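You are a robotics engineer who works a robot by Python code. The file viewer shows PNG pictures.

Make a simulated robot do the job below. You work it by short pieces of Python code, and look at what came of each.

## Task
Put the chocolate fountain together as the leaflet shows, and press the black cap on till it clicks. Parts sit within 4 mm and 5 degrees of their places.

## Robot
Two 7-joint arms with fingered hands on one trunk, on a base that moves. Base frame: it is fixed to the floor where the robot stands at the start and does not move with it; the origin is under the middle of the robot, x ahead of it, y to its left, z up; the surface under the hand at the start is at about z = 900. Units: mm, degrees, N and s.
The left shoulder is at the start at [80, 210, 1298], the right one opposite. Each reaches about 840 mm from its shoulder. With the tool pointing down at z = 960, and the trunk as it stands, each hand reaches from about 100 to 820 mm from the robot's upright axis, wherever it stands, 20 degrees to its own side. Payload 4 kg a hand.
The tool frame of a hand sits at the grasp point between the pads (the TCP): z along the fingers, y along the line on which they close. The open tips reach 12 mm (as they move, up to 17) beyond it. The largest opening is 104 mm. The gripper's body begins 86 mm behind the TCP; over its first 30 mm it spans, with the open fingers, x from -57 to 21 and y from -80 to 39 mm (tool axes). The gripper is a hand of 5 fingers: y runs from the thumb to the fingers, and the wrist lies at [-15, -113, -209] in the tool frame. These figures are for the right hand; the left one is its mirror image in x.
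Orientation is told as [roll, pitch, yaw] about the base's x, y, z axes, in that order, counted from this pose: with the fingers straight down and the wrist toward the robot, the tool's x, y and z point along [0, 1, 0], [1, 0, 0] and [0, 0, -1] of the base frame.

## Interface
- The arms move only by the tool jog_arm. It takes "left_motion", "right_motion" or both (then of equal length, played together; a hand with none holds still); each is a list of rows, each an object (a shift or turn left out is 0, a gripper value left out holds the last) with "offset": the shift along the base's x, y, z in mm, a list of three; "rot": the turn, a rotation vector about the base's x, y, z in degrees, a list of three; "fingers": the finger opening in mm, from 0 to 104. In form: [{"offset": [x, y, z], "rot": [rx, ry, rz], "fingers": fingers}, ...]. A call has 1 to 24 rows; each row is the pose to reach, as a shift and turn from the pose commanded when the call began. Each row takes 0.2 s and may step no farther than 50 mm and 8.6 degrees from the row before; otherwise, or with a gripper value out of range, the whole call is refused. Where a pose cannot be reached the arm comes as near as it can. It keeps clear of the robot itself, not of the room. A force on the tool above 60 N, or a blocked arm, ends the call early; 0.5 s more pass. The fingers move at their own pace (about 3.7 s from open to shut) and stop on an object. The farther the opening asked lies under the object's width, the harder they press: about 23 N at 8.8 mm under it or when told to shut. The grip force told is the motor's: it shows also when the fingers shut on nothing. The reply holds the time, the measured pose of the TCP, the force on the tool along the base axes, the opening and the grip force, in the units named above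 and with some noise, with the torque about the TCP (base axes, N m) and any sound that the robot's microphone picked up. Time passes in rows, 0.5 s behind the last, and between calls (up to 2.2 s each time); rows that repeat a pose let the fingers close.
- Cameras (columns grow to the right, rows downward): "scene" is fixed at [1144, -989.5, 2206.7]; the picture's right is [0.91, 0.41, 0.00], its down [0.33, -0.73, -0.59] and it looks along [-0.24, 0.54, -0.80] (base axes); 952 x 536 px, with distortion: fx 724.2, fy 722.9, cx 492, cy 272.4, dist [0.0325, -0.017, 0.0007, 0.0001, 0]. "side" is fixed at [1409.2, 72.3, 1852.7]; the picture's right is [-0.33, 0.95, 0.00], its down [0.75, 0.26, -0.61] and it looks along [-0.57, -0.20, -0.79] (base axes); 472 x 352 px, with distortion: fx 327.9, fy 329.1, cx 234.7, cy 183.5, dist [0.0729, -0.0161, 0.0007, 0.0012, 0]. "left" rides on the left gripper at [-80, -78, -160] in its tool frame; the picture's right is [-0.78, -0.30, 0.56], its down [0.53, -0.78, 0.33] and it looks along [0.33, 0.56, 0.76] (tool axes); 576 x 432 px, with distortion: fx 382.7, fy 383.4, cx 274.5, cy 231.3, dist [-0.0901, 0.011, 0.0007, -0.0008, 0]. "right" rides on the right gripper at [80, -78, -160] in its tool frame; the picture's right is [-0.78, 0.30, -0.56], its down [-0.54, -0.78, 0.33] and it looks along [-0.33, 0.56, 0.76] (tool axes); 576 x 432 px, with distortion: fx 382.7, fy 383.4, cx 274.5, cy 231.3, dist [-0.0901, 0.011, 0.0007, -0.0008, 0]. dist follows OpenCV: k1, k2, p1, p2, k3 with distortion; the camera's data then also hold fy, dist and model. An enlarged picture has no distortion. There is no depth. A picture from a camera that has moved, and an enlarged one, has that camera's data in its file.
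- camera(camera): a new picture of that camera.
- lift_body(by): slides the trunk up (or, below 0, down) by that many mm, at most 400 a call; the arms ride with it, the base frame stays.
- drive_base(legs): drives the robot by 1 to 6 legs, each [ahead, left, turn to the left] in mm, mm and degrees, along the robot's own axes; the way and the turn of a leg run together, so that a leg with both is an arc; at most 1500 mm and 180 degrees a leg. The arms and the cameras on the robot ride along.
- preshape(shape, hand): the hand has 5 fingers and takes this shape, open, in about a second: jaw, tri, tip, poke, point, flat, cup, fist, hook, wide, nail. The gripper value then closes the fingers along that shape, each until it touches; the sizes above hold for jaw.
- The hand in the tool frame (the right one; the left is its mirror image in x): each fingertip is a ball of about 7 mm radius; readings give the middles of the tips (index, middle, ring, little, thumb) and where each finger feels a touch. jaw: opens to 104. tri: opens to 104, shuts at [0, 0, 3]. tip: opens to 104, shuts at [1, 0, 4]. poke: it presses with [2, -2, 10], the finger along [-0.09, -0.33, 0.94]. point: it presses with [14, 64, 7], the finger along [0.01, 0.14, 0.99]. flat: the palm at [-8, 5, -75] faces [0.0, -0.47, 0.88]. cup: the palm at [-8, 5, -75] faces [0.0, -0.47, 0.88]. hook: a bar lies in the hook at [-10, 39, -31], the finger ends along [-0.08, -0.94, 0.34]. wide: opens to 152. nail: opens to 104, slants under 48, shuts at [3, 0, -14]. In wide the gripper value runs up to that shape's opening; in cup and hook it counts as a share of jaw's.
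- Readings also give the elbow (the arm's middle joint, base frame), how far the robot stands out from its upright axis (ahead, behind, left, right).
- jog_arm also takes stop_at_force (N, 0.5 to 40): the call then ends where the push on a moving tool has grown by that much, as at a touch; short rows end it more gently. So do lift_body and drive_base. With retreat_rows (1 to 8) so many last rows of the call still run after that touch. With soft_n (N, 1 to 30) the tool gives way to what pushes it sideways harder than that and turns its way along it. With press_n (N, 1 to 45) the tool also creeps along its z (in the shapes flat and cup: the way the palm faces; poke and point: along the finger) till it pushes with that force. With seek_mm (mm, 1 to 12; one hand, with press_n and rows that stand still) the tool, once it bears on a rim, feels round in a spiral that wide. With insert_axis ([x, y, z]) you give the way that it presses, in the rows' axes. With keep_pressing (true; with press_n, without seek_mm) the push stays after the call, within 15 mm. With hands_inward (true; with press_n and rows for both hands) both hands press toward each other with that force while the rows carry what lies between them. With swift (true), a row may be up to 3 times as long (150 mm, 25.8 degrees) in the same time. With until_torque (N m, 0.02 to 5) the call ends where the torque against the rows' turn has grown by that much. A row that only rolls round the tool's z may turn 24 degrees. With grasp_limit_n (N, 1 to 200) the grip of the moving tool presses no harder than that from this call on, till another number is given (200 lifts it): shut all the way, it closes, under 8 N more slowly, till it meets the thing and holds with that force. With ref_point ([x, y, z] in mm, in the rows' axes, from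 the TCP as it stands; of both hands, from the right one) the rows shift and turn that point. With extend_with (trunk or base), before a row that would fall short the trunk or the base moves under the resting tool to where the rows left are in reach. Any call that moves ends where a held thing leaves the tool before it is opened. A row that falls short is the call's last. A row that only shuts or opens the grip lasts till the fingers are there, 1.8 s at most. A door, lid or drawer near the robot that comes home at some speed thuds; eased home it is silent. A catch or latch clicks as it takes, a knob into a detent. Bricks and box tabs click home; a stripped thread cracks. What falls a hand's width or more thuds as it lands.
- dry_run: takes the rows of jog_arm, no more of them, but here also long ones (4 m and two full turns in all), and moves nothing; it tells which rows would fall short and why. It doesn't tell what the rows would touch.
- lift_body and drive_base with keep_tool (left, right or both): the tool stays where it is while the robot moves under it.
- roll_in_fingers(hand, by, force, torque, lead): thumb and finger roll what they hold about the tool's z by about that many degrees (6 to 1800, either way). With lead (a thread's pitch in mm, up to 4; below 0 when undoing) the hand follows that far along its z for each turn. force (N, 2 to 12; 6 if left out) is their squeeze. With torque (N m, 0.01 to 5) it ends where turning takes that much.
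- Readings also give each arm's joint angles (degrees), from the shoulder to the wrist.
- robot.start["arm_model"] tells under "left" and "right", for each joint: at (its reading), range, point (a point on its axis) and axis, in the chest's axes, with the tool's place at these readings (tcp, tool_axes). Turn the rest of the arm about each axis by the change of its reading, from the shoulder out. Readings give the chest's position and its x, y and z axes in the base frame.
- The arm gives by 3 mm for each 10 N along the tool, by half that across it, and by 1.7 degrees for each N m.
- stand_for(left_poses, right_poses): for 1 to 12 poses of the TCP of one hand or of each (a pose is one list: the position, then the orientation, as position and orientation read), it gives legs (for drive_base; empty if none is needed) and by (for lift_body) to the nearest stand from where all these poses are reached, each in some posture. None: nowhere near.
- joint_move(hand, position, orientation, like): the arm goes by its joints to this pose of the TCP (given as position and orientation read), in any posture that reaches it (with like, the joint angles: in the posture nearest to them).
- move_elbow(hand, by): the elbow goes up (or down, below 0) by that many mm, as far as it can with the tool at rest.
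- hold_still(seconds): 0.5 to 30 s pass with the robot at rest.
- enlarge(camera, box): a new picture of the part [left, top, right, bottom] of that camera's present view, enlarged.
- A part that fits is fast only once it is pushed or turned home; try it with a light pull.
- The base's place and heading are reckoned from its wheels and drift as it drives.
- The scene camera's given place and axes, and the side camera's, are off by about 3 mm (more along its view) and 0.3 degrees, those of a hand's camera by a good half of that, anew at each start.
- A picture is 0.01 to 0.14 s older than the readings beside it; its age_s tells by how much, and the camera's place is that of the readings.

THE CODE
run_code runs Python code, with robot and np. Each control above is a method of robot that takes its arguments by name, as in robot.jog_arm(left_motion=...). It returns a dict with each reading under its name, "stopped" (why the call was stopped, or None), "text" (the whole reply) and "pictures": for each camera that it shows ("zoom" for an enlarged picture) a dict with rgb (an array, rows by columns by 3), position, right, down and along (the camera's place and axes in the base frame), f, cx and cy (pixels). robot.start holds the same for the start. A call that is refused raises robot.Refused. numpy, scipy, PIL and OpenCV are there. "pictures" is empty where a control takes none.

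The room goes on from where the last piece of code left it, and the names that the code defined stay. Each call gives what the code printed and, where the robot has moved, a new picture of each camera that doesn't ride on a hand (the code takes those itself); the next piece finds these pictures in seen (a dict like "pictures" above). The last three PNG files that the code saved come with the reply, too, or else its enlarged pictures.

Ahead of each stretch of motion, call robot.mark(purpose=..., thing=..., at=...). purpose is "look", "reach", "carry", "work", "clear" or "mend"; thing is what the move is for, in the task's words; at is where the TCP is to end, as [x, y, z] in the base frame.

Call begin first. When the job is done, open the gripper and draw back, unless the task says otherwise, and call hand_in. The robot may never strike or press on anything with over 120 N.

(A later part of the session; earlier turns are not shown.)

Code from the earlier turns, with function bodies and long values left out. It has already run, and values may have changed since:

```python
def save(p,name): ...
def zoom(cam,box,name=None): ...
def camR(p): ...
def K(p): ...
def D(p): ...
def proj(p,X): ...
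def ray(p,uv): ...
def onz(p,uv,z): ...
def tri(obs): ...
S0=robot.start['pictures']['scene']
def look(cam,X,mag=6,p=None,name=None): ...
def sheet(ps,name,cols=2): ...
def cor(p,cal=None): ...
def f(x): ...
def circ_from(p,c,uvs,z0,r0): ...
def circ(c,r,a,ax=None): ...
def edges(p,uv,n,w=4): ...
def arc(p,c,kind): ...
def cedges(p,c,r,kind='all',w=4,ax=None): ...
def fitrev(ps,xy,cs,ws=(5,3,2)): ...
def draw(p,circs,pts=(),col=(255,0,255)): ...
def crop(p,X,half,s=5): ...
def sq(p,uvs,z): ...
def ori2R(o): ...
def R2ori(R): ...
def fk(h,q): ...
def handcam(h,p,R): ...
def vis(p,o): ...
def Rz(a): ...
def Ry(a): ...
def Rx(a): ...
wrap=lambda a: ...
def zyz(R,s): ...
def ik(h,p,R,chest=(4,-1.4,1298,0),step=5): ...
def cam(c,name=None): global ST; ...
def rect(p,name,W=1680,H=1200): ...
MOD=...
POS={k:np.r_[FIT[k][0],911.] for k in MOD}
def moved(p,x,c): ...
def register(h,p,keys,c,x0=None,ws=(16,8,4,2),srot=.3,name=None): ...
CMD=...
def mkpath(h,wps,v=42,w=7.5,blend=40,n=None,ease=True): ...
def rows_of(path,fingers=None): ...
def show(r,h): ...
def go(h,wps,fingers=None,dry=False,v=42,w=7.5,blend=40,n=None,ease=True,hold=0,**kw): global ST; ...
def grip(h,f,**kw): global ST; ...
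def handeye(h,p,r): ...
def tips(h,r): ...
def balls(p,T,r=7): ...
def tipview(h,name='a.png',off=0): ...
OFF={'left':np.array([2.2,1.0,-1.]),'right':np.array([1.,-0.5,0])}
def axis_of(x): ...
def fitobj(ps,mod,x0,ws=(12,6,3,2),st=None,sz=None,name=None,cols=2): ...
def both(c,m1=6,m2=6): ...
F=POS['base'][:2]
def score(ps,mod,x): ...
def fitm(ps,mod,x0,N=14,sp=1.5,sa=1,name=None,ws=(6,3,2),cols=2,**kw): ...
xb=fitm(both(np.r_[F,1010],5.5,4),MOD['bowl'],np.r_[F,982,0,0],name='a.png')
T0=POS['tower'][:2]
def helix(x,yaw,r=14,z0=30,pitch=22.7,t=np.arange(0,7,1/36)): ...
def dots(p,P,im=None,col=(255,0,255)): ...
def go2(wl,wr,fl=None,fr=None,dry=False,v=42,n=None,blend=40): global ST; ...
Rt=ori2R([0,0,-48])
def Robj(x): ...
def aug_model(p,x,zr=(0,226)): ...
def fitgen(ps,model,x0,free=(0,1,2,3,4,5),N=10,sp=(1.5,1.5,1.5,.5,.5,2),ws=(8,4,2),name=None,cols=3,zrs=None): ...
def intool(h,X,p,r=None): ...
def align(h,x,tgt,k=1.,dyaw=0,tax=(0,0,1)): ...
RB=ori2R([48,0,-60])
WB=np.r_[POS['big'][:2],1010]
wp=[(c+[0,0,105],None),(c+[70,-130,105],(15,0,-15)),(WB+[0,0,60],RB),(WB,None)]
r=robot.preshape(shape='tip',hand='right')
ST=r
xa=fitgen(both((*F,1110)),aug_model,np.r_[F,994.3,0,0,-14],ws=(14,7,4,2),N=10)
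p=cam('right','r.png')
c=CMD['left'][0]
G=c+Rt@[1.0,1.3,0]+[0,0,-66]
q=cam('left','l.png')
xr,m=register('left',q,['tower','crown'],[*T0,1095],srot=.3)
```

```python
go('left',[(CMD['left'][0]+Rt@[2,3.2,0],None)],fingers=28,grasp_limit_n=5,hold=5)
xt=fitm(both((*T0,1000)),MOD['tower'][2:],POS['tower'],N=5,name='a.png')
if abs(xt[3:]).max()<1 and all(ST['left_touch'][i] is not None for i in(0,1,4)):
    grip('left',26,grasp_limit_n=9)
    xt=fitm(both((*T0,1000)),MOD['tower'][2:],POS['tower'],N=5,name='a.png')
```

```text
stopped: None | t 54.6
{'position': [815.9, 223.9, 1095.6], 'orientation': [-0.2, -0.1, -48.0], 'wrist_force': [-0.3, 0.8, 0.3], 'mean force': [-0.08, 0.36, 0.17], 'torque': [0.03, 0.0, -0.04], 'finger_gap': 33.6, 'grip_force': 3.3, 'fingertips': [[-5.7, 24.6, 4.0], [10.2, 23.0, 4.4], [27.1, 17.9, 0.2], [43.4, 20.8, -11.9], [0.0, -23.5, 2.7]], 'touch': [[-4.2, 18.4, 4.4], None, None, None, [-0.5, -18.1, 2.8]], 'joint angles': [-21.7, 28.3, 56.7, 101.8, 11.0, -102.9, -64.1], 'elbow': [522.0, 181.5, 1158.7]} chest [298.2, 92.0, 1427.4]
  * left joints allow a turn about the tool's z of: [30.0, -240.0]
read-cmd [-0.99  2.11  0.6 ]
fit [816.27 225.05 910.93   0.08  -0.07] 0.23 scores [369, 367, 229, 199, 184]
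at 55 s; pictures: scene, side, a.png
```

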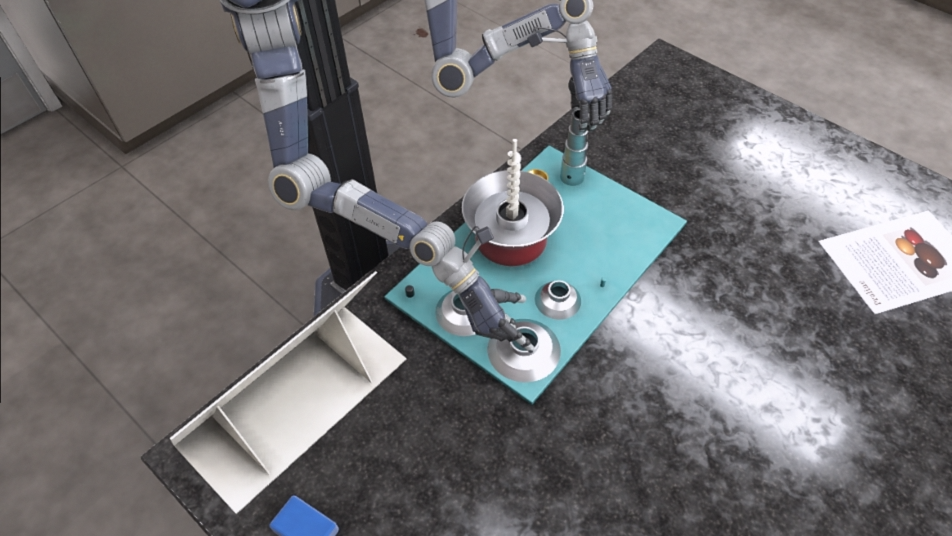

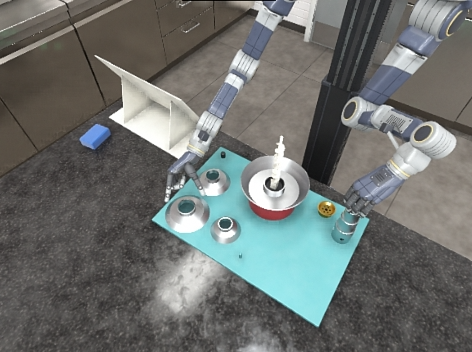

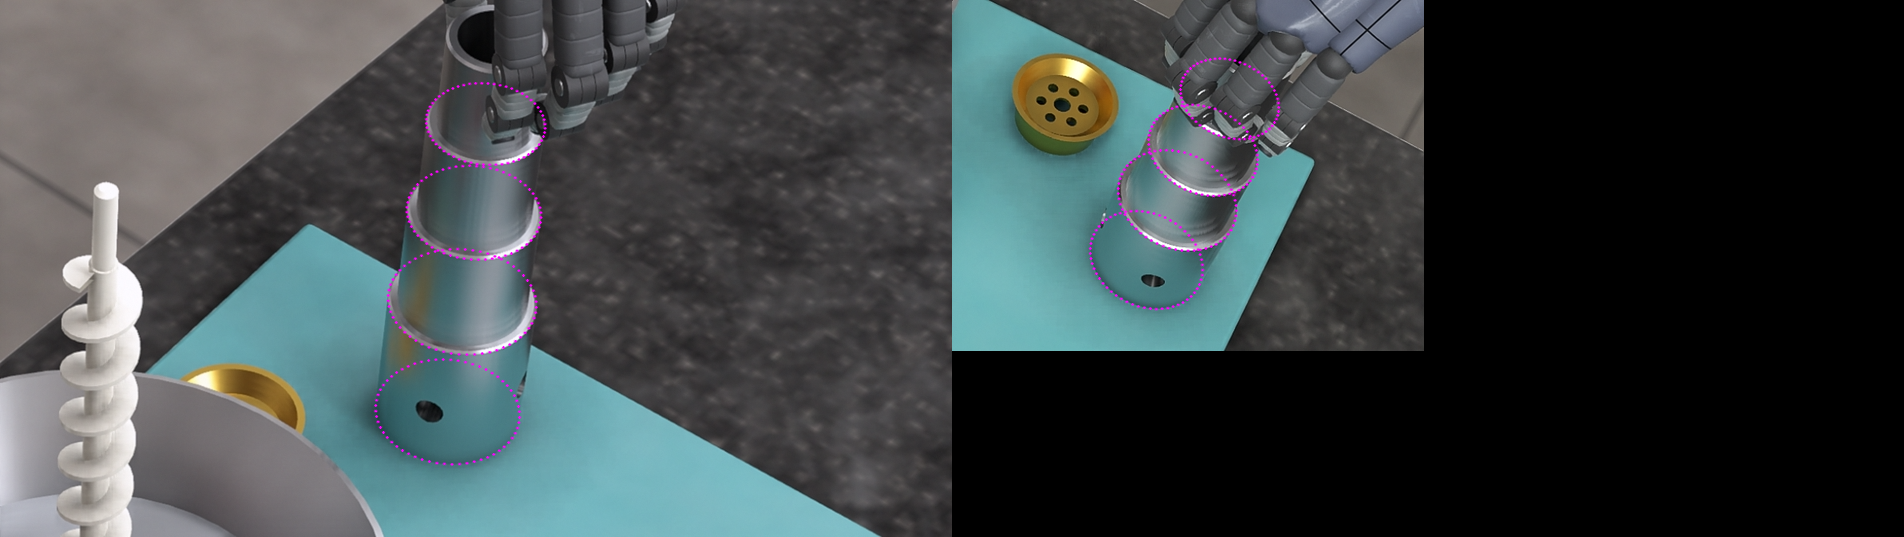

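```python
grip('left',24,grasp_limit_n=10)
xt=fitm(both((*T0,1000)),MOD['tower'][2:],POS['tower'],N=5,name='a.png')
c=CMD['left'][0];H=c+np.r_[F,1228]-xt[:3]
wp=[(c+[0,0,190],None),(c+[-18,-70,328],None),(H+[0,0,11],None),(H,None)]
go('left',wp,v=30,blend=60,dry=True)
go('left',wp+[(H-[0,0,236],None)],n=24,blend=60,dry=True)
```

```text
stopped: None | t 57.3
{'position': [815.8, 223.7, 1095.8], 'orientation': [-0.2, -0.1, -48.0], 'wrist_force': [-0.3, 0.4, 0.9], 'mean force': [-0.57, -0.17, -0.38], 'torque': [-0.08, 0.01, 0.02], 'finger_gap': 31.0, 'grip_force': 10.1, 'fingertips': [[-5.7, 24.6, 4.0], [10.2, 23.0, 4.4], [27.1, 17.9, 0.2], [43.6, 20.0, -12.2], [-0.5, -22.4, 3.4]], 'touch': [[-4.6, 18.5, 4.6], [7.3, 18.4, 3.8], None, None, [0.1, -16.9, 2.5]], 'joint angles': [-21.7, 28.3, 56.7, 101.8, 11.1, -102.9, -64.1], 'elbow': [522.0, 181.5, 1158.7]} chest [298.4, 91.4, 1428.2]
  * left joints allow a turn about the tool's z of: [30.0, -240.0]
fit [816.17 224.73 911.06   0.28  -0.09] 0.23 scores [370, 370, 369, 368, 351]
19 every row is in reach
left fingertips at the last pose, as now bent (base frame): [[768.0, -39.0, 1409.0], [780.0, -26.0, 1409.0], [789.0, -13.0, 1413.0], [802.0, -4.0, 1425.0], [742.0, 0.0, 1410.0]]
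24 every row is in reach
left fingertips at the last pose, as now bent (base frame): [[768.0, -39.0, 1173.0], [780.0, -26.0, 1173.0], [789.0, -13.0, 1177.0], [802.0, -4.0, 1189.0], [742.0, 0.0, 1174.0]]
at 59 s; pictures: scene, side, a.png
```

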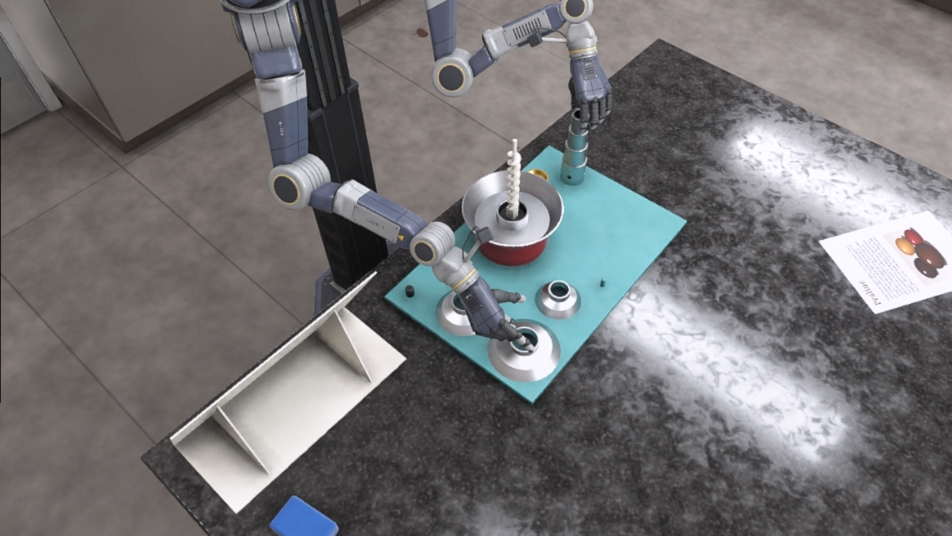

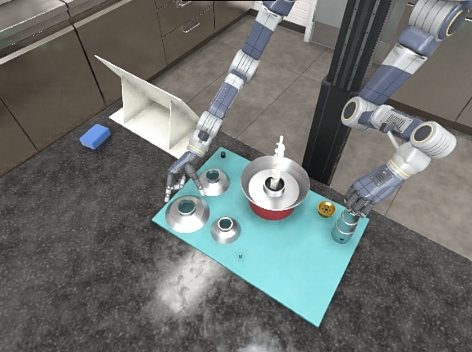

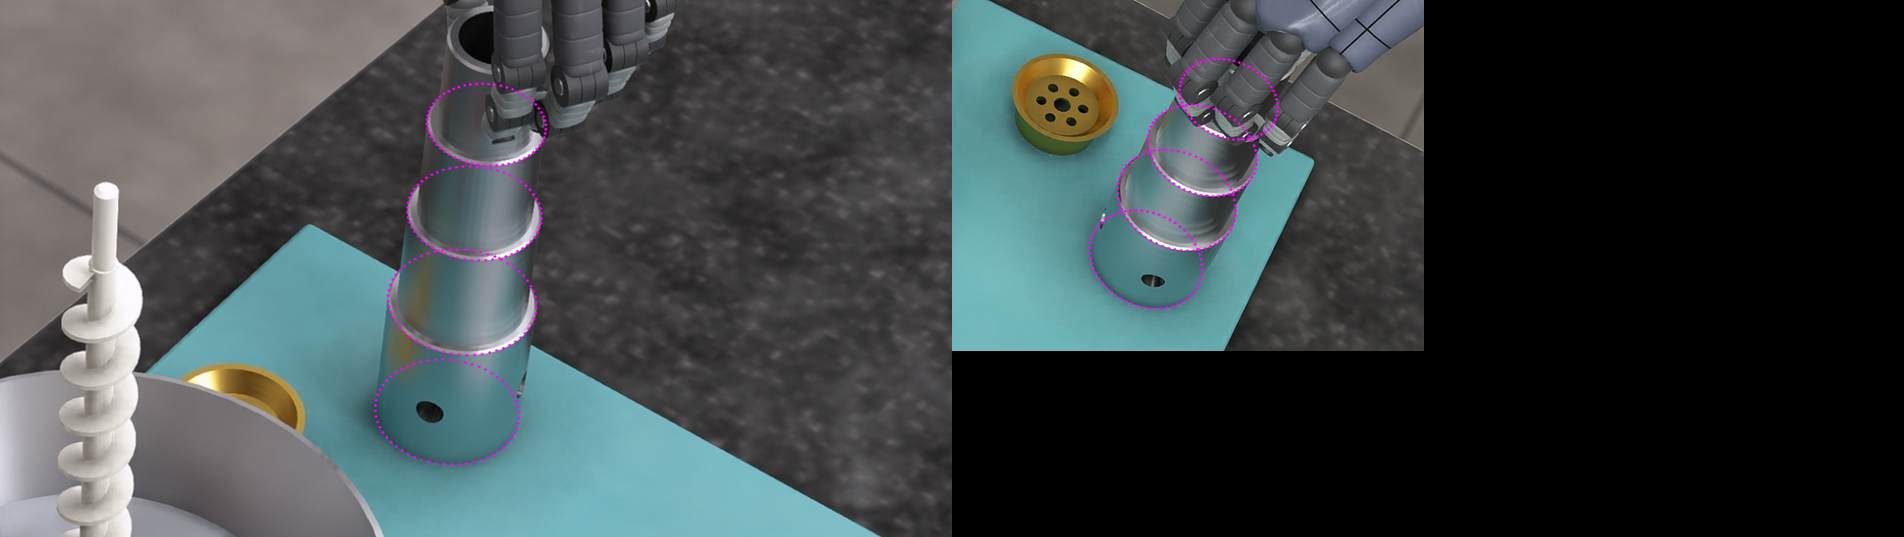

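```python
robot.mark(purpose='carry',thing='tower',at=(H-[0,0,234]).tolist())
c0=c.copy()
go('left',[(c0+[0,0,50],None)],v=17)
xt=fitm(both((*T0,1050)),MOD['tower'][2:],POS['tower']+[0,0,49],N=10,ws=(10,5,3,2),name='a.png');print(xt[:3]-ST['left_position'])
chs=np.array([298.4,91.5,1428,-14.6])
for P in(c0+[0,0,150],c0+[0,0,250],H):
    Q,E,m,W=ik('left',P,Rt,chs,step=15);print(P,W);print(np.c_[E,Q].round())
```

```text
stopped: None | t 59.9
{'position': [816.1, 223.3, 1146.1], 'orientation': [-0.2, -0.1, -48.0], 'wrist_force': [0.3, 0.0, -1.8], 'torque': [-0.02, 0.02, 0.01], 'finger_gap': 30.9, 'grip_force': 9.5, 'fingertips': [[-5.1, 22.5, 3.6], [11.0, 22.2, 4.4], [27.5, 17.1, -0.2], [43.6, 20.0, -12.2], [-0.5, -22.4, 3.4]], 'touch': [[-3.8, 18.9, 4.1], [7.8, 17.4, 3.3], None, None, [0.8, -17.0, 3.1]], 'joint angles': [-18.3, 36.0, 53.1, 105.1, 6.0, -112.1, -63.2], 'elbow': [558.3, 172.1, 1177.7]} chest [299.6, 92.4, 1427.3]
  * left joints allow a turn about the tool's z of: [10.0, -240.0]
read-cmd [-0.79  1.51  1.1 ]
fit [818.01 226.91 961.85   0.13  -0.64] 0.24 scores [380, 380, 380, 379, 379, 379]
[   1.91    3.61 -184.25]
[ 816.89  221.79 1245.  ] [ 752.12  316.25 1454.3 ]
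[[ 596.  390. 1208.   45.   46.  -30.  106.   53. -107.  -17.]
 [ 587.  447. 1240.   58.   54.  -47.  106.   63.  -97.  -10.]
 [ 578.  493. 1285.   66.   63.  -61.  106.   72.  -86.   -6.]
 [ 569.  526. 1341.   71.   74.  -72.  106.   81.  -75.   -3.]
 [ 562.  544. 1404.   74.   86.  -81.  106.   90.  -63.   -2.]
 [ 557.  544. 1470.   75.   98.  -90.  106.   99.  -51.   -3.]
 [ 554.  528. 1533.   74.  110. -100.  106.  112.  -39.   -7.]
 [ 553.  496. 1590.   70.  121. -110.  106.  130.  -29.  -18.]
 [ 600.  100. 1597.  -27.  123.  112.  106.  -81.  -74. -113.]
 [ 609.   67. 1541.  -30.  111.  101.  106.  -73.  -86. -111.]
 [ 616.   49. 1478.  -32.  100.   91.  106.  -64.  -97. -106.]
 [ 621.   49. 1413.  -31.   88.   82.  106.  -53. -107. -100.]]
[ 816.89  221.79 1345.  ] [ 752.12  316.25 1554.3 ]
[[ 645.  441. 1303.   49.   69.  -34.  101.   71. -109.   -3.]
 [ 624.  486. 1342.   58.   76.  -47.  101.   81.  -98.   -0.]
 [ 601.  519. 1392.   66.   85.  -57.  101.   91.  -86.    1.]
 [ 577.  536. 1448.   71.   95.  -67.  101.  100.  -75.   -1.]
 [ 554.  537. 1507.   75.  106.  -76.  101.  111.  -63.   -4.]
 [ 533.  522. 1566.   77.  118.  -85.  101.  124.  -53.  -10.]
 [ 577.   74. 1591.  -34.  123.   89.  101.  -86.  -91. -100.]
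 [ 601.   57. 1534.  -33.  111.   80.  101.  -76. -103.  -98.]
 [ 624.   56. 1475.  -30.  100.   71.  101.  -66. -114.  -94.]]
[ 758.35  -19.65 1411.94] [ 693.57   74.81 1621.24]
[[ 720.  246. 1375.    6.   83.  -35.   92.   54. -114.   26.]
 [ 726.  291. 1415.   15.   90.  -46.   92.   66. -104.   32.]
 [ 720.  328. 1462.   21.   99.  -56.   92.   77.  -94.   35.]
 [ 704.  355. 1513.   27.  108.  -65.   92.   88.  -83.   37.]
 [ 677.  370. 1565.   31.  118.  -74.   92.   98.  -73.   36.]
 [ 399.   24. 1588.  -77.  123.   78.   92.  -94.  -77.  -56.]
 [ 416.   -3. 1537.  -74.  113.   69.   92.  -83.  -88.  -56.]
 [ 442.  -18. 1485.  -69.  103.   61.   92.  -73.  -98.  -53.]
 [ 477.  -19. 1436.  -63.   94.   51.   92.  -61. -108.  -49.]]
at 60 s; pictures: scene, side, a.png
```

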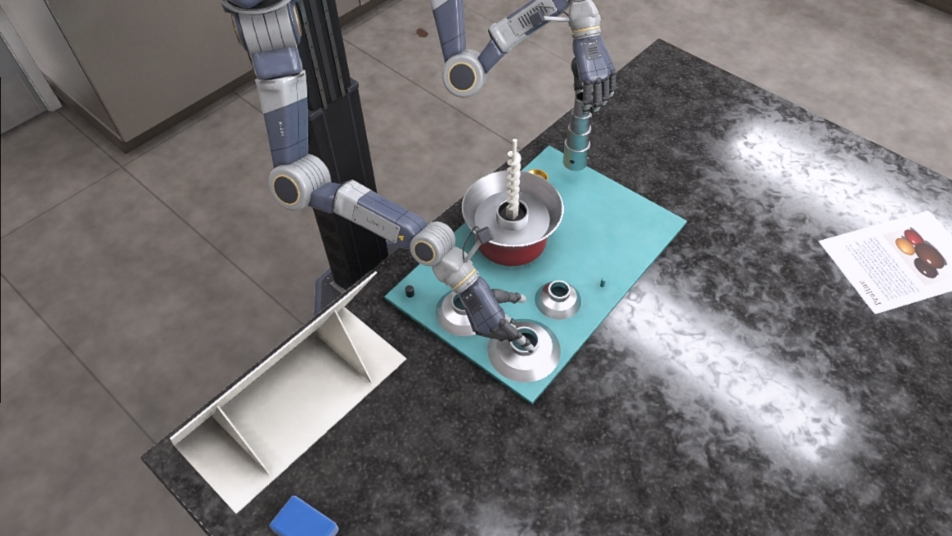

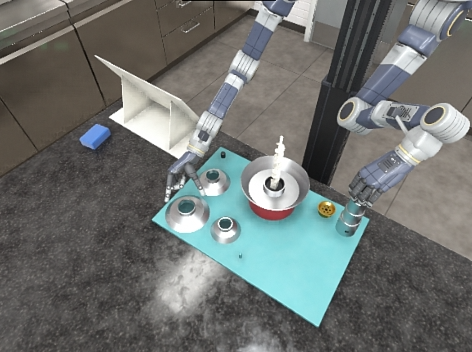

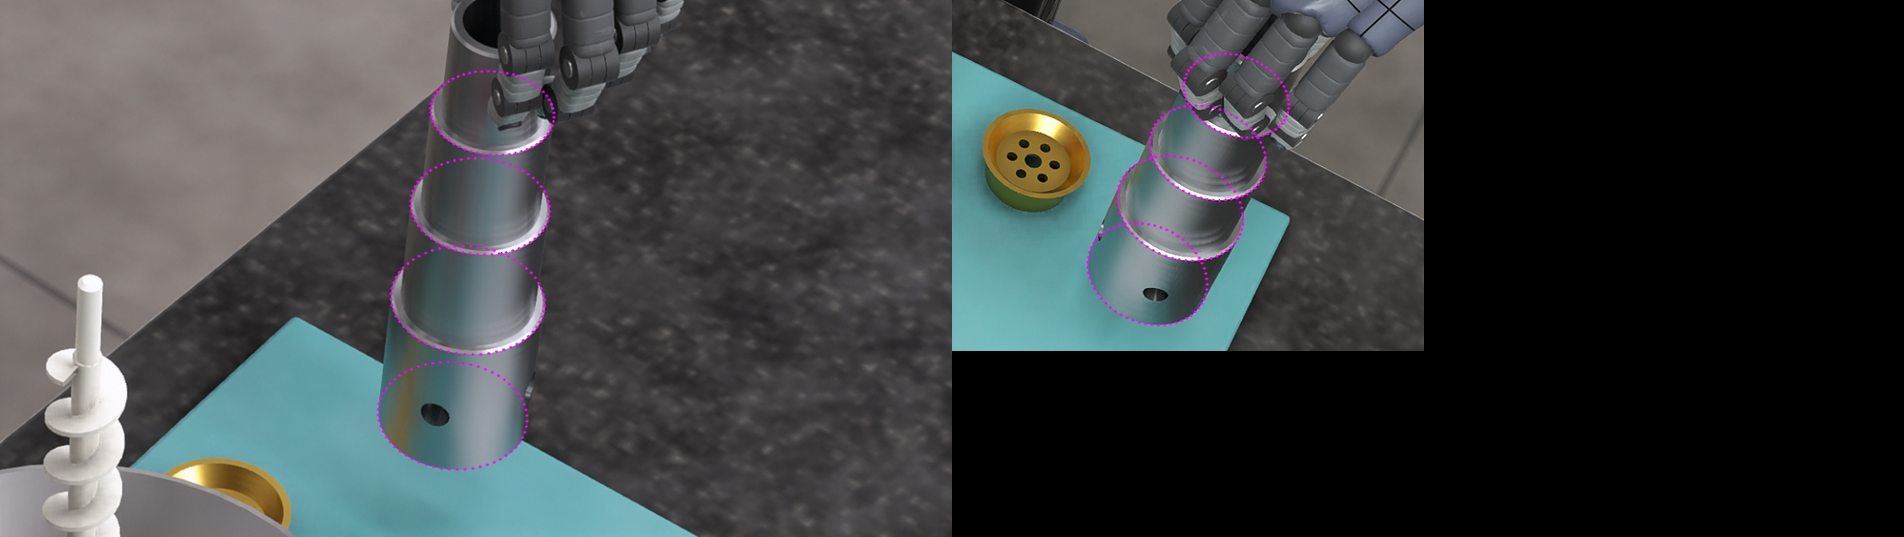

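```python
r=robot.move_elbow(hand='left',by=-28);ST=r;show(r,'left')
H=CMD['left'][0]+np.r_[F,1230]-xt[:3]
wp=[(c0+[-8,-35,200],None),(c0+[-26,-105,330],None),(H+[0,0,10],None),(H,None)]
go('left',wp,v=26,blend=60,dry=True)
```

```text
stopped: None | t 63.1
{'position': [817.1, 223.2, 1144.9], 'orientation': [-0.2, 0.0, -48.0], 'wrist_force': [-0.3, -0.2, -2.4], 'torque': [0.01, 0.03, 0.03], 'finger_gap': 29.7, 'grip_force': 9.5, 'fingertips': [[-5.6, 24.1, 3.3], [11.6, 22.8, 4.4], [27.5, 17.1, -0.2], [43.6, 20.0, -12.2], [0.4, -22.8, 2.9]], 'touch': [[-2.5, 19.3, 3.9], [8.2, 18.2, 3.6], None, None, [1.1, -16.9, 3.5]], 'joint angles': [-1.3, 27.9, 29.5, 105.0, 19.6, -109.2, -50.9], 'elbow': [545.8, 229.2, 1157.7]} chest [299.1, 91.8, 1426.9]
19 every row is in reach
left fingertips at the last pose, as now bent (base frame): [[767.0, -42.0, 1410.0], [779.0, -29.0, 1410.0], [787.0, -14.0, 1414.0], [801.0, -6.0, 1426.0], [741.0, -2.0, 1411.0]]
at 63 s; pictures: scene, side
```

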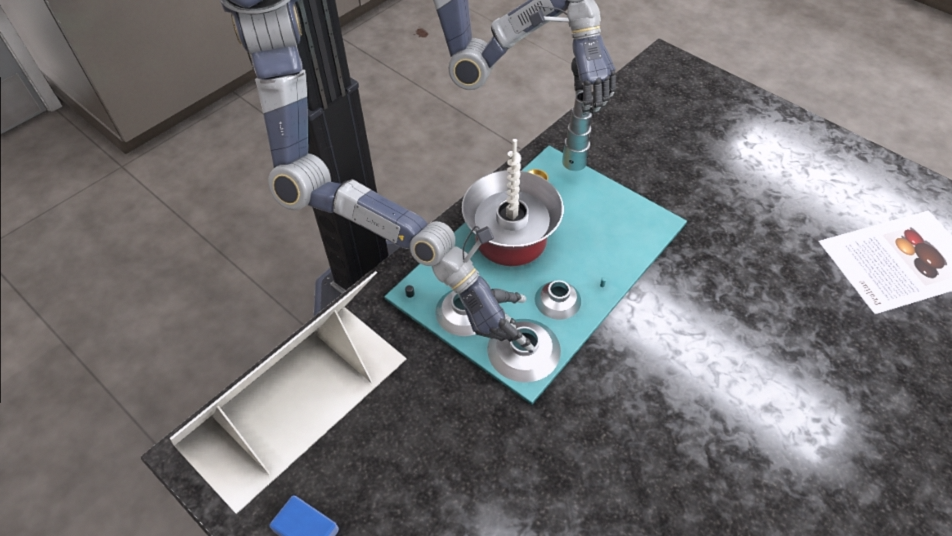

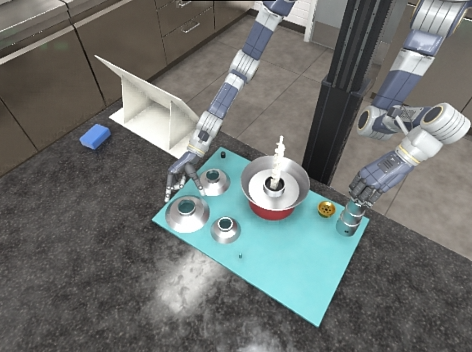

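```python
go('left',wp,v=26,blend=60)
q=cam('left','l.png')
xt=fitm(both((*F,1300)),MOD['tower'][2:],np.array(ST['left_position'])+[2,3,-184],N=16,sp=3,ws=(12,6,3,2),name='a.png');print(xt[:3]-ST['left_position'],xt[:2]-F)
```

```text
stopped: None | t 70.2
{'position': [755.4, -19.6, 1414.5], 'orientation': [-0.2, -0.1, -48.0], 'wrist_force': [0.0, 0.0, -1.7], 'torque': [-0.04, -0.05, 0.0], 'finger_gap': 30.6, 'grip_force': 10.1, 'fingertips': [[-6.0, 23.3, 3.6], [10.6, 22.5, 3.9], [27.5, 17.1, -0.2], [43.6, 20.0, -12.2], [0.0, -23.2, 3.5]], 'touch': [[-4.4, 18.9, 4.1], [7.2, 17.9, 4.0], None, None, [-0.1, -17.7, 2.4]], 'joint angles': [20.6, 97.7, -54.0, 93.1, 75.9, -96.3, 36.0], 'elbow': [721.9, 324.4, 1451.6]} chest [299.0, 92.3, 1427.3]
  * left joints allow a turn about the tool's z of: [110.0, -50.0]
read-cmd [-1.11  2.23  1.35]
fit [ 752.74  -21.36 1229.96    1.26    0.8 ] 0.24 scores [379, 379, 379, 379, 379, 379]
[  -2.66   -1.76 -184.54] [-4.87 -4.65]
at 70 s; pictures: scene, side, l.png, a.png
```

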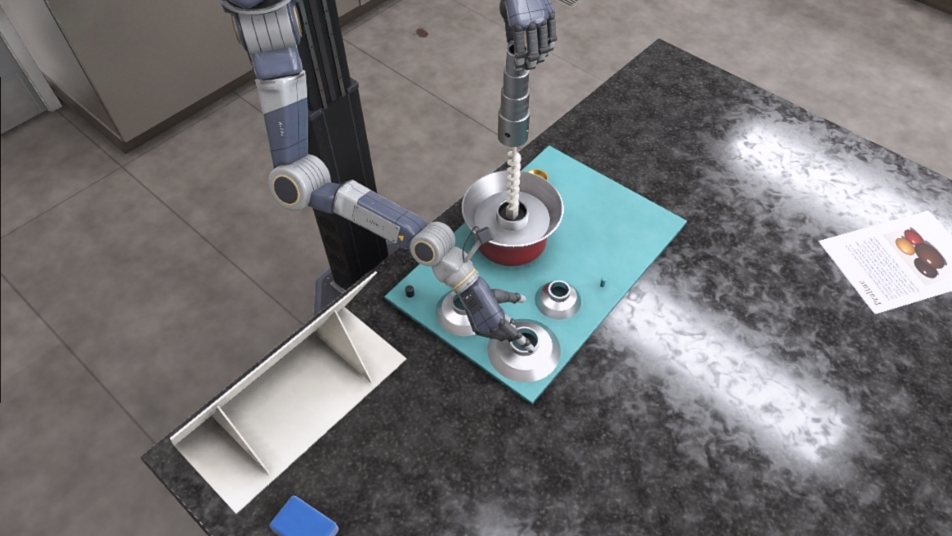

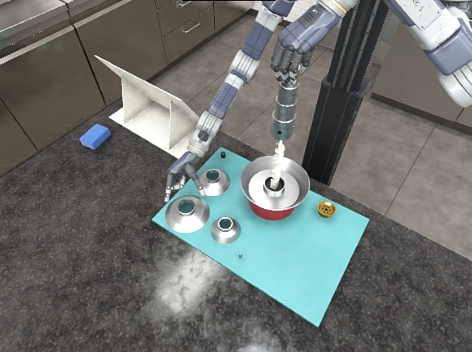

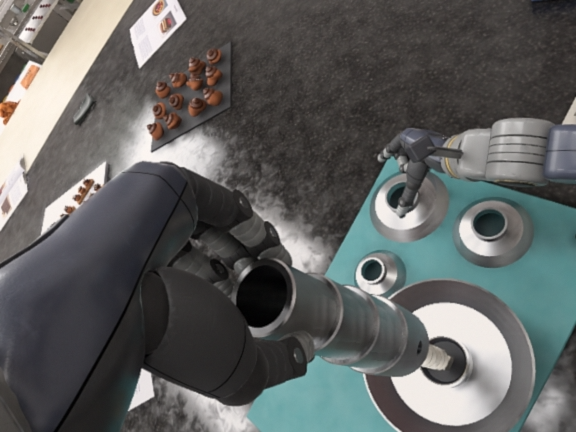

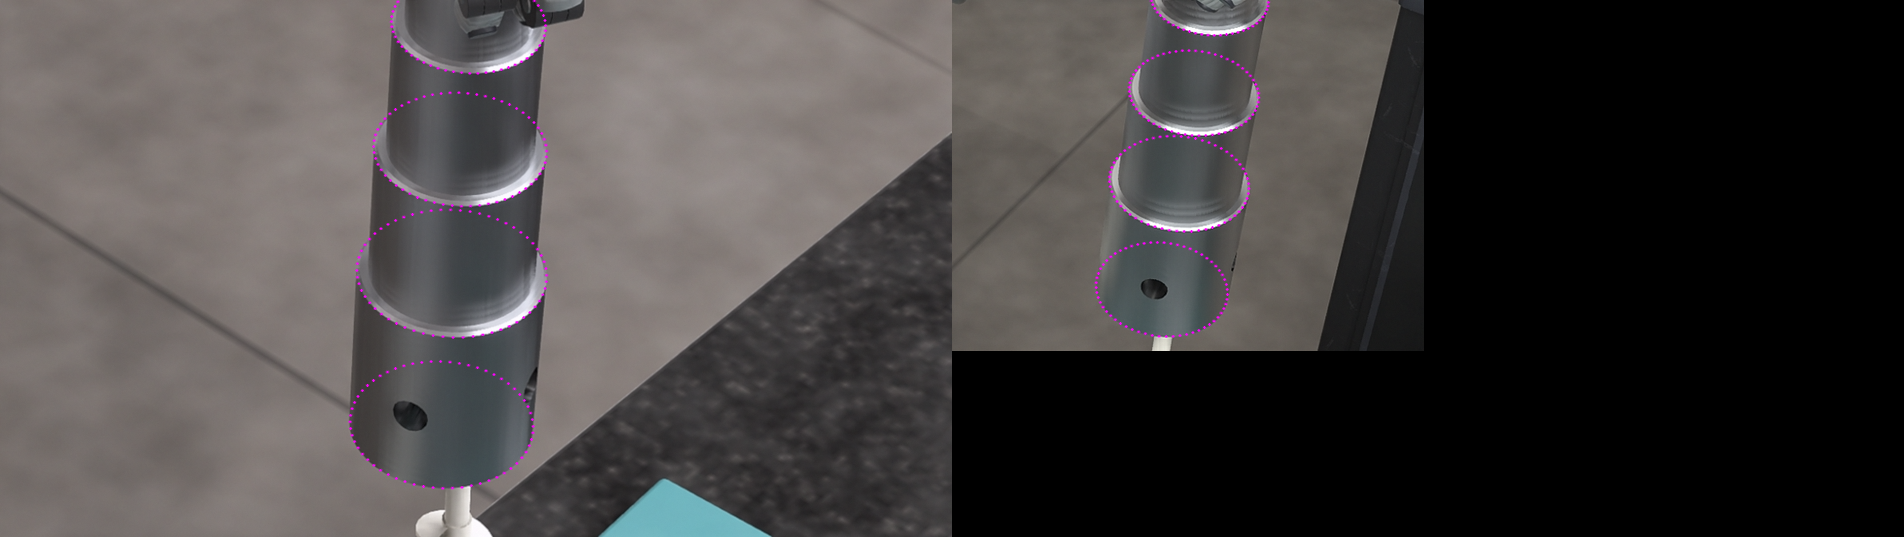

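```python
def tow(N=12):
    global xt
    c=np.array(ST['left_position'])
    xt=fitm(both(c-[0,0,120]),MOD['tower'][2:],np.r_[F,c[2]-184.5],N=N,sp=2.5,ws=(12,6,3,2),name='a.png');print('rel',xt[:3]-c,'off',xt[:2]-F,'top off',(xt[:3]+axis_of(xt)*182)[:2]-F)
tow()
pA,RA=align('left',xt,np.r_[F,1192],k=.7);print(pA-CMD['left'][0],R2ori(RA))
go('left',[(pA+[0,0,28],RA),(pA,None)],v=10,blend=4)
tow()
```

```text
fit [ 753.98  -19.83 1229.72    0.87    0.4 ] 0.04 scores [403, 403, 403, 403, 403, 403]
rel [  -1.42   -0.23 -184.78] off [-3.64 -3.12] top off [-0.87 -1.84]
[  1.68   2.22 -37.68] [  0.64  -0.2  -48.  ]
stopped: None | t 75.7
{'position': [756.7, -18.7, 1377.5], 'orientation': [0.4, 0.0, -47.9], 'wrist_force': [-0.6, -0.7, -2.3], 'torque': [0.0, 0.0, 0.01], 'finger_gap': 30.6, 'grip_force': 9.9, 'fingertips': [[-6.0, 23.3, 3.6], [10.6, 22.5, 3.9], [27.5, 17.1, -0.2], [43.6, 20.0, -12.2], [0.0, -23.2, 3.5]], 'touch': [[-3.7, 19.3, 3.5], [6.7, 18.4, 4.3], None, None, [-0.3, -17.3, 2.9]], 'joint angles': [22.1, 92.7, -57.1, 97.7, 72.2, -93.8, 36.8], 'elbow': [722.8, 332.3, 1431.4]} chest [299.0, 92.3, 1427.3]
  * left joints allow a turn about the tool's z of: [120.0, -60.0]
read-cmd [-1.48  0.92  2.04]
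fit [ 757.78  -16.06 1193.06    0.14   -0.21] 0.19 scores [403, 403, 402, 402, 402, 402]
rel [   1.08    2.64 -184.44] off [0.16 0.65] top off [ 0.61 -0.02]
at 76 s; pictures: scene, side, a.png
```

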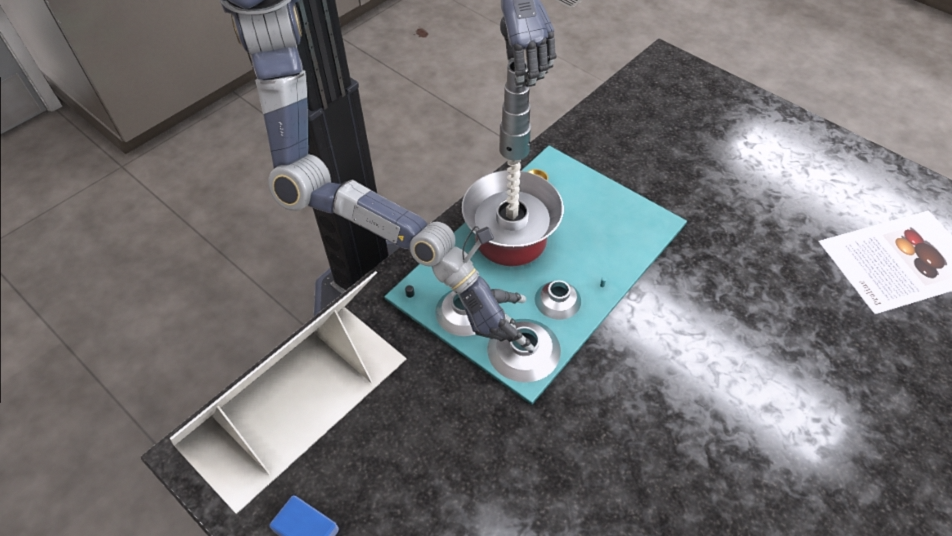

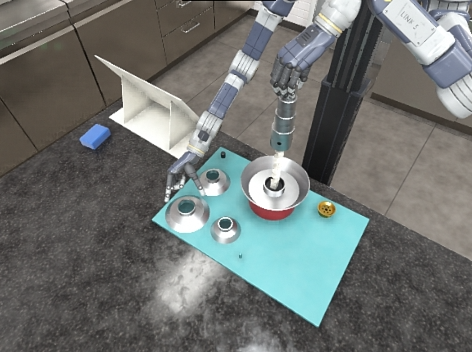

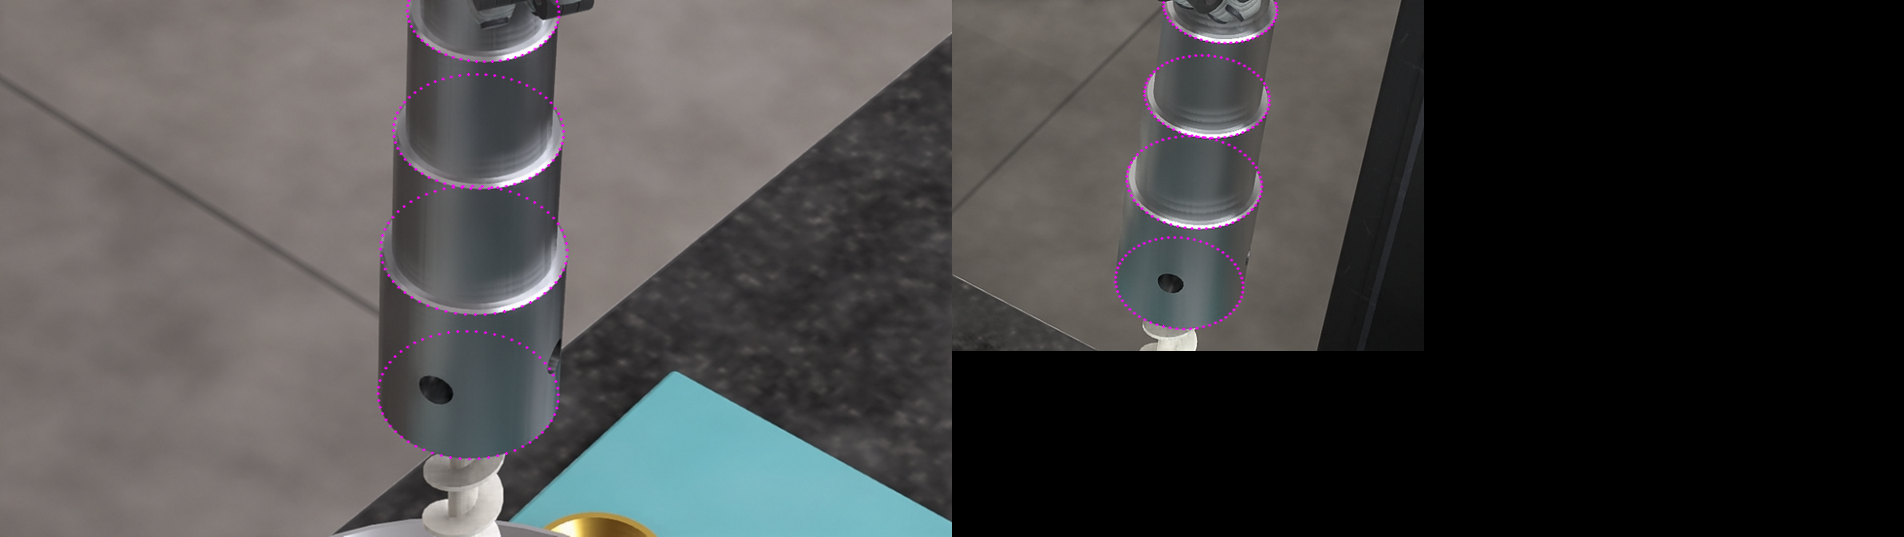

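```python
x1=xt.copy();tow(6)
d=np.r_[F-(x1[:2]+xt[:2])/2,0];c=CMD['left'][0]
r=go('left',[(c+d-[0,0,4],None),(c+d-[0,0,24],None)],v=4,blend=1,stop_at_force=3)
if not r['stopped']:
    r=go('left',[(c+d*.5-[0,0,164],None)],v=10,stop_at_force=4)
tow()
```

```text
fit [ 757.07  -16.03 1192.82    0.21   -0.03] 0.01 scores [409, 409, 409, 409, 409, 404]
rel [   0.37    2.67 -184.68] off [-0.55  0.68] top off [0.13 0.57]
stopped: None | t 81.3
{'position': [757.7, -18.2, 1352.5], 'orientation': [0.4, 0.0, -48.0], 'wrist_force': [0.1, 0.7, -2.6], 'torque': [0.01, -0.02, 0.0], 'finger_gap': 30.6, 'grip_force': 9.4, 'fingertips': [[-6.0, 23.3, 3.6], [10.6, 22.5, 3.9], [27.5, 17.1, -0.2], [43.6, 20.0, -12.2], [0.0, -23.2, 3.5]], 'touch': [[-3.7, 19.7, 3.9], [7.0, 18.4, 4.0], None, None, [0.1, -17.7, 3.6]], 'joint angles': [23.2, 89.9, -60.0, 99.8, 70.0, -91.2, 37.5], 'elbow': [722.7, 337.1, 1416.4]} chest [298.9, 92.3, 1427.2]
  * left joints allow a turn about the tool's z of: [120.0, -70.0]
read-cmd [-0.68  2.08  1.04]
stopped: None | t 87.5
{'position': [757.6, -18.1, 1213.4], 'orientation': [0.4, -0.1, -48.0], 'wrist_force': [-0.1, 0.9, -2.1], 'torque': [0.04, 0.01, -0.02], 'finger_gap': 30.6, 'grip_force': 9.6, 'fingertips': [[-6.0, 23.3, 3.6], [10.6, 22.5, 3.9], [27.5, 17.1, -0.2], [43.6, 20.0, -12.2], [0.0, -23.2, 3.5]], 'touch': [[-3.7, 19.3, 4.0], [7.2, 17.8, 3.9], None, None, [-0.2, -18.0, 2.4]], 'joint angles': [28.6, 72.5, -77.3, 106.1, 52.2, -77.7, 39.0], 'elbow': [695.4, 362.8, 1331.8]} chest [297.7, 91.3, 1427.7]
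  * left joints allow a turn about the tool's z of: [190.0, -150.0]
read-cmd [-0.68  1.85  1.94]
fit [ 757.4   -17.29 1028.32    0.3     0.06] 0.23 scores [386, 386, 386, 386, 386, 386]
rel [  -0.2     0.81 -185.08] off [-0.22 -0.58] top off [ 0.75 -0.39]
at 88 s; pictures: scene, side, a.png
```

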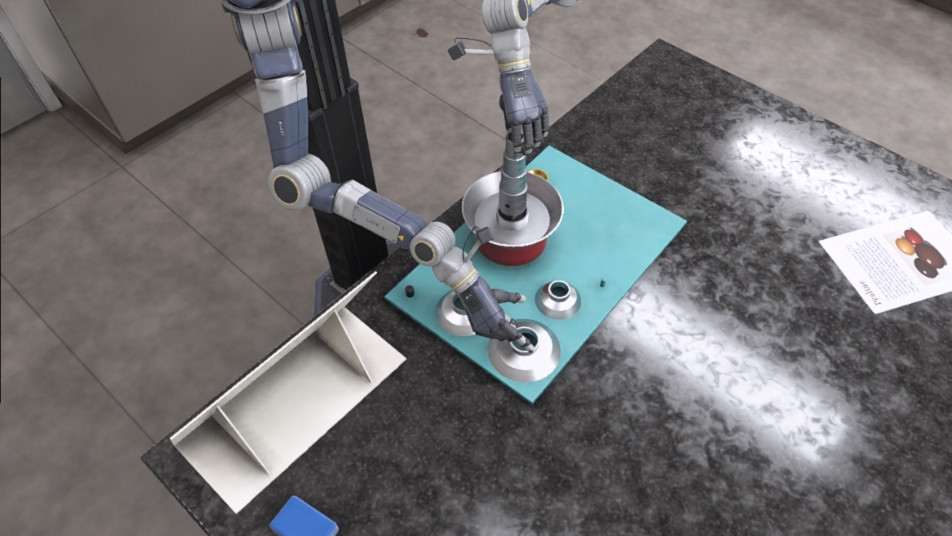

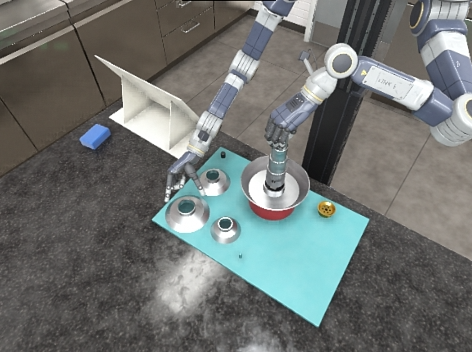

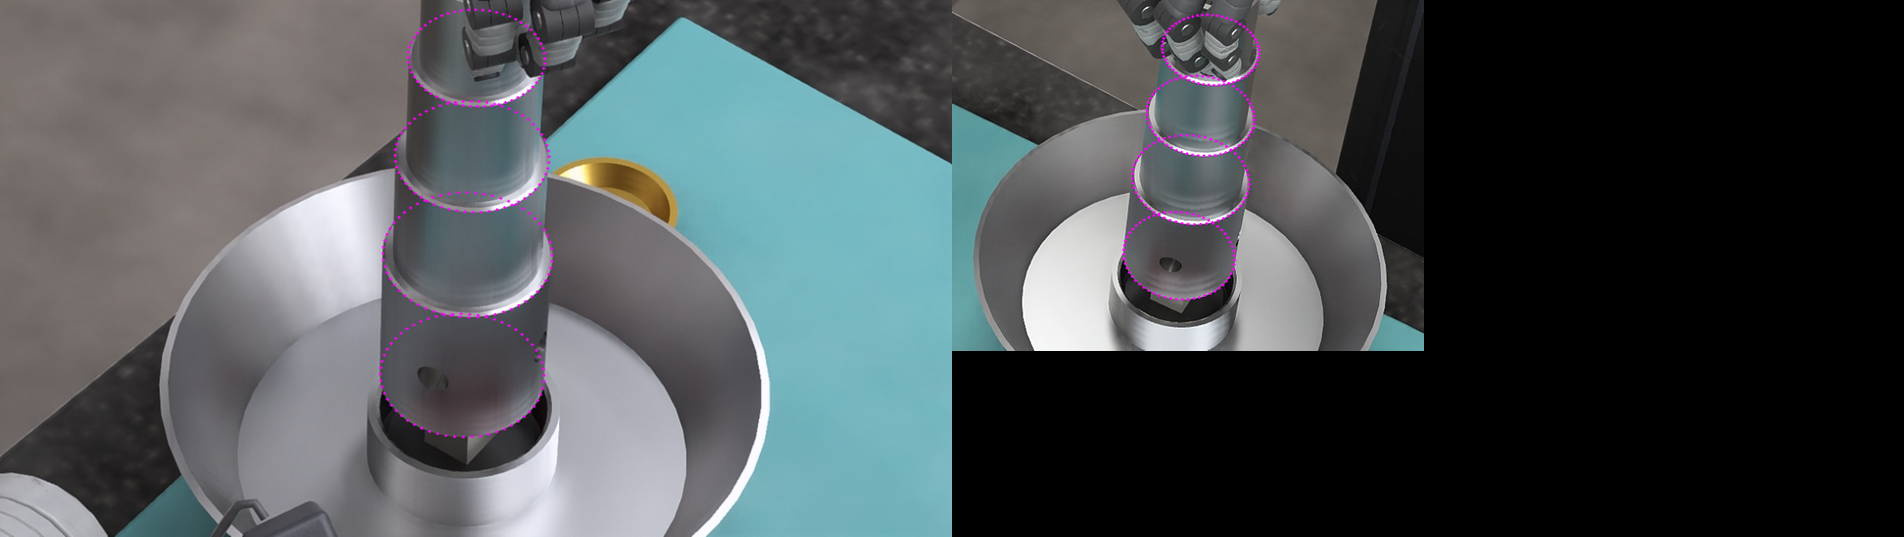

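```python
c=CMD['left'][0]
r=go('left',[(c+[-.3,.3,-35.8],None)],v=4.5,stop_at_force=5)
def towfit(name='a.png',mod=None):
    return fitm(both((*F,1095)),mod or MOD['tower'][2:5],np.r_[F,993.6],N=8,name=name)
xt=towfit()
```

```text
stopped: None | t 91.7
{'position': [756.4, -18.6, 1177.6], 'orientation': [0.4, -0.1, -48.0], 'wrist_force': [-0.1, 0.0, 0.7], 'torque': [0.0, -0.01, 0.01], 'finger_gap': 30.3, 'grip_force': 9.7, 'fingertips': [[-6.0, 23.3, 3.6], [10.0, 21.4, 4.5], [27.5, 17.1, -0.2], [43.6, 20.0, -12.2], [-1.0, -22.4, 2.7]], 'touch': [[-4.2, 19.2, 4.2], [7.0, 17.7, 4.0], None, None, [-0.2, -17.6, 3.5]], 'joint angles': [30.0, 67.7, -81.6, 105.8, 46.8, -74.2, 38.8], 'elbow': [684.8, 366.6, 1310.7]} chest [297.5, 91.3, 1427.8]
  * left joints allow a turn about the tool's z of: [190.0, -140.0]
read-cmd [-1.58  1.05  1.94]
fit [757.41 -17.32 993.31  -0.13   0.06] 0.11 scores [291, 291, 291, 291, 290, 290]
at 92 s; pictures: scene, side, a.png
```

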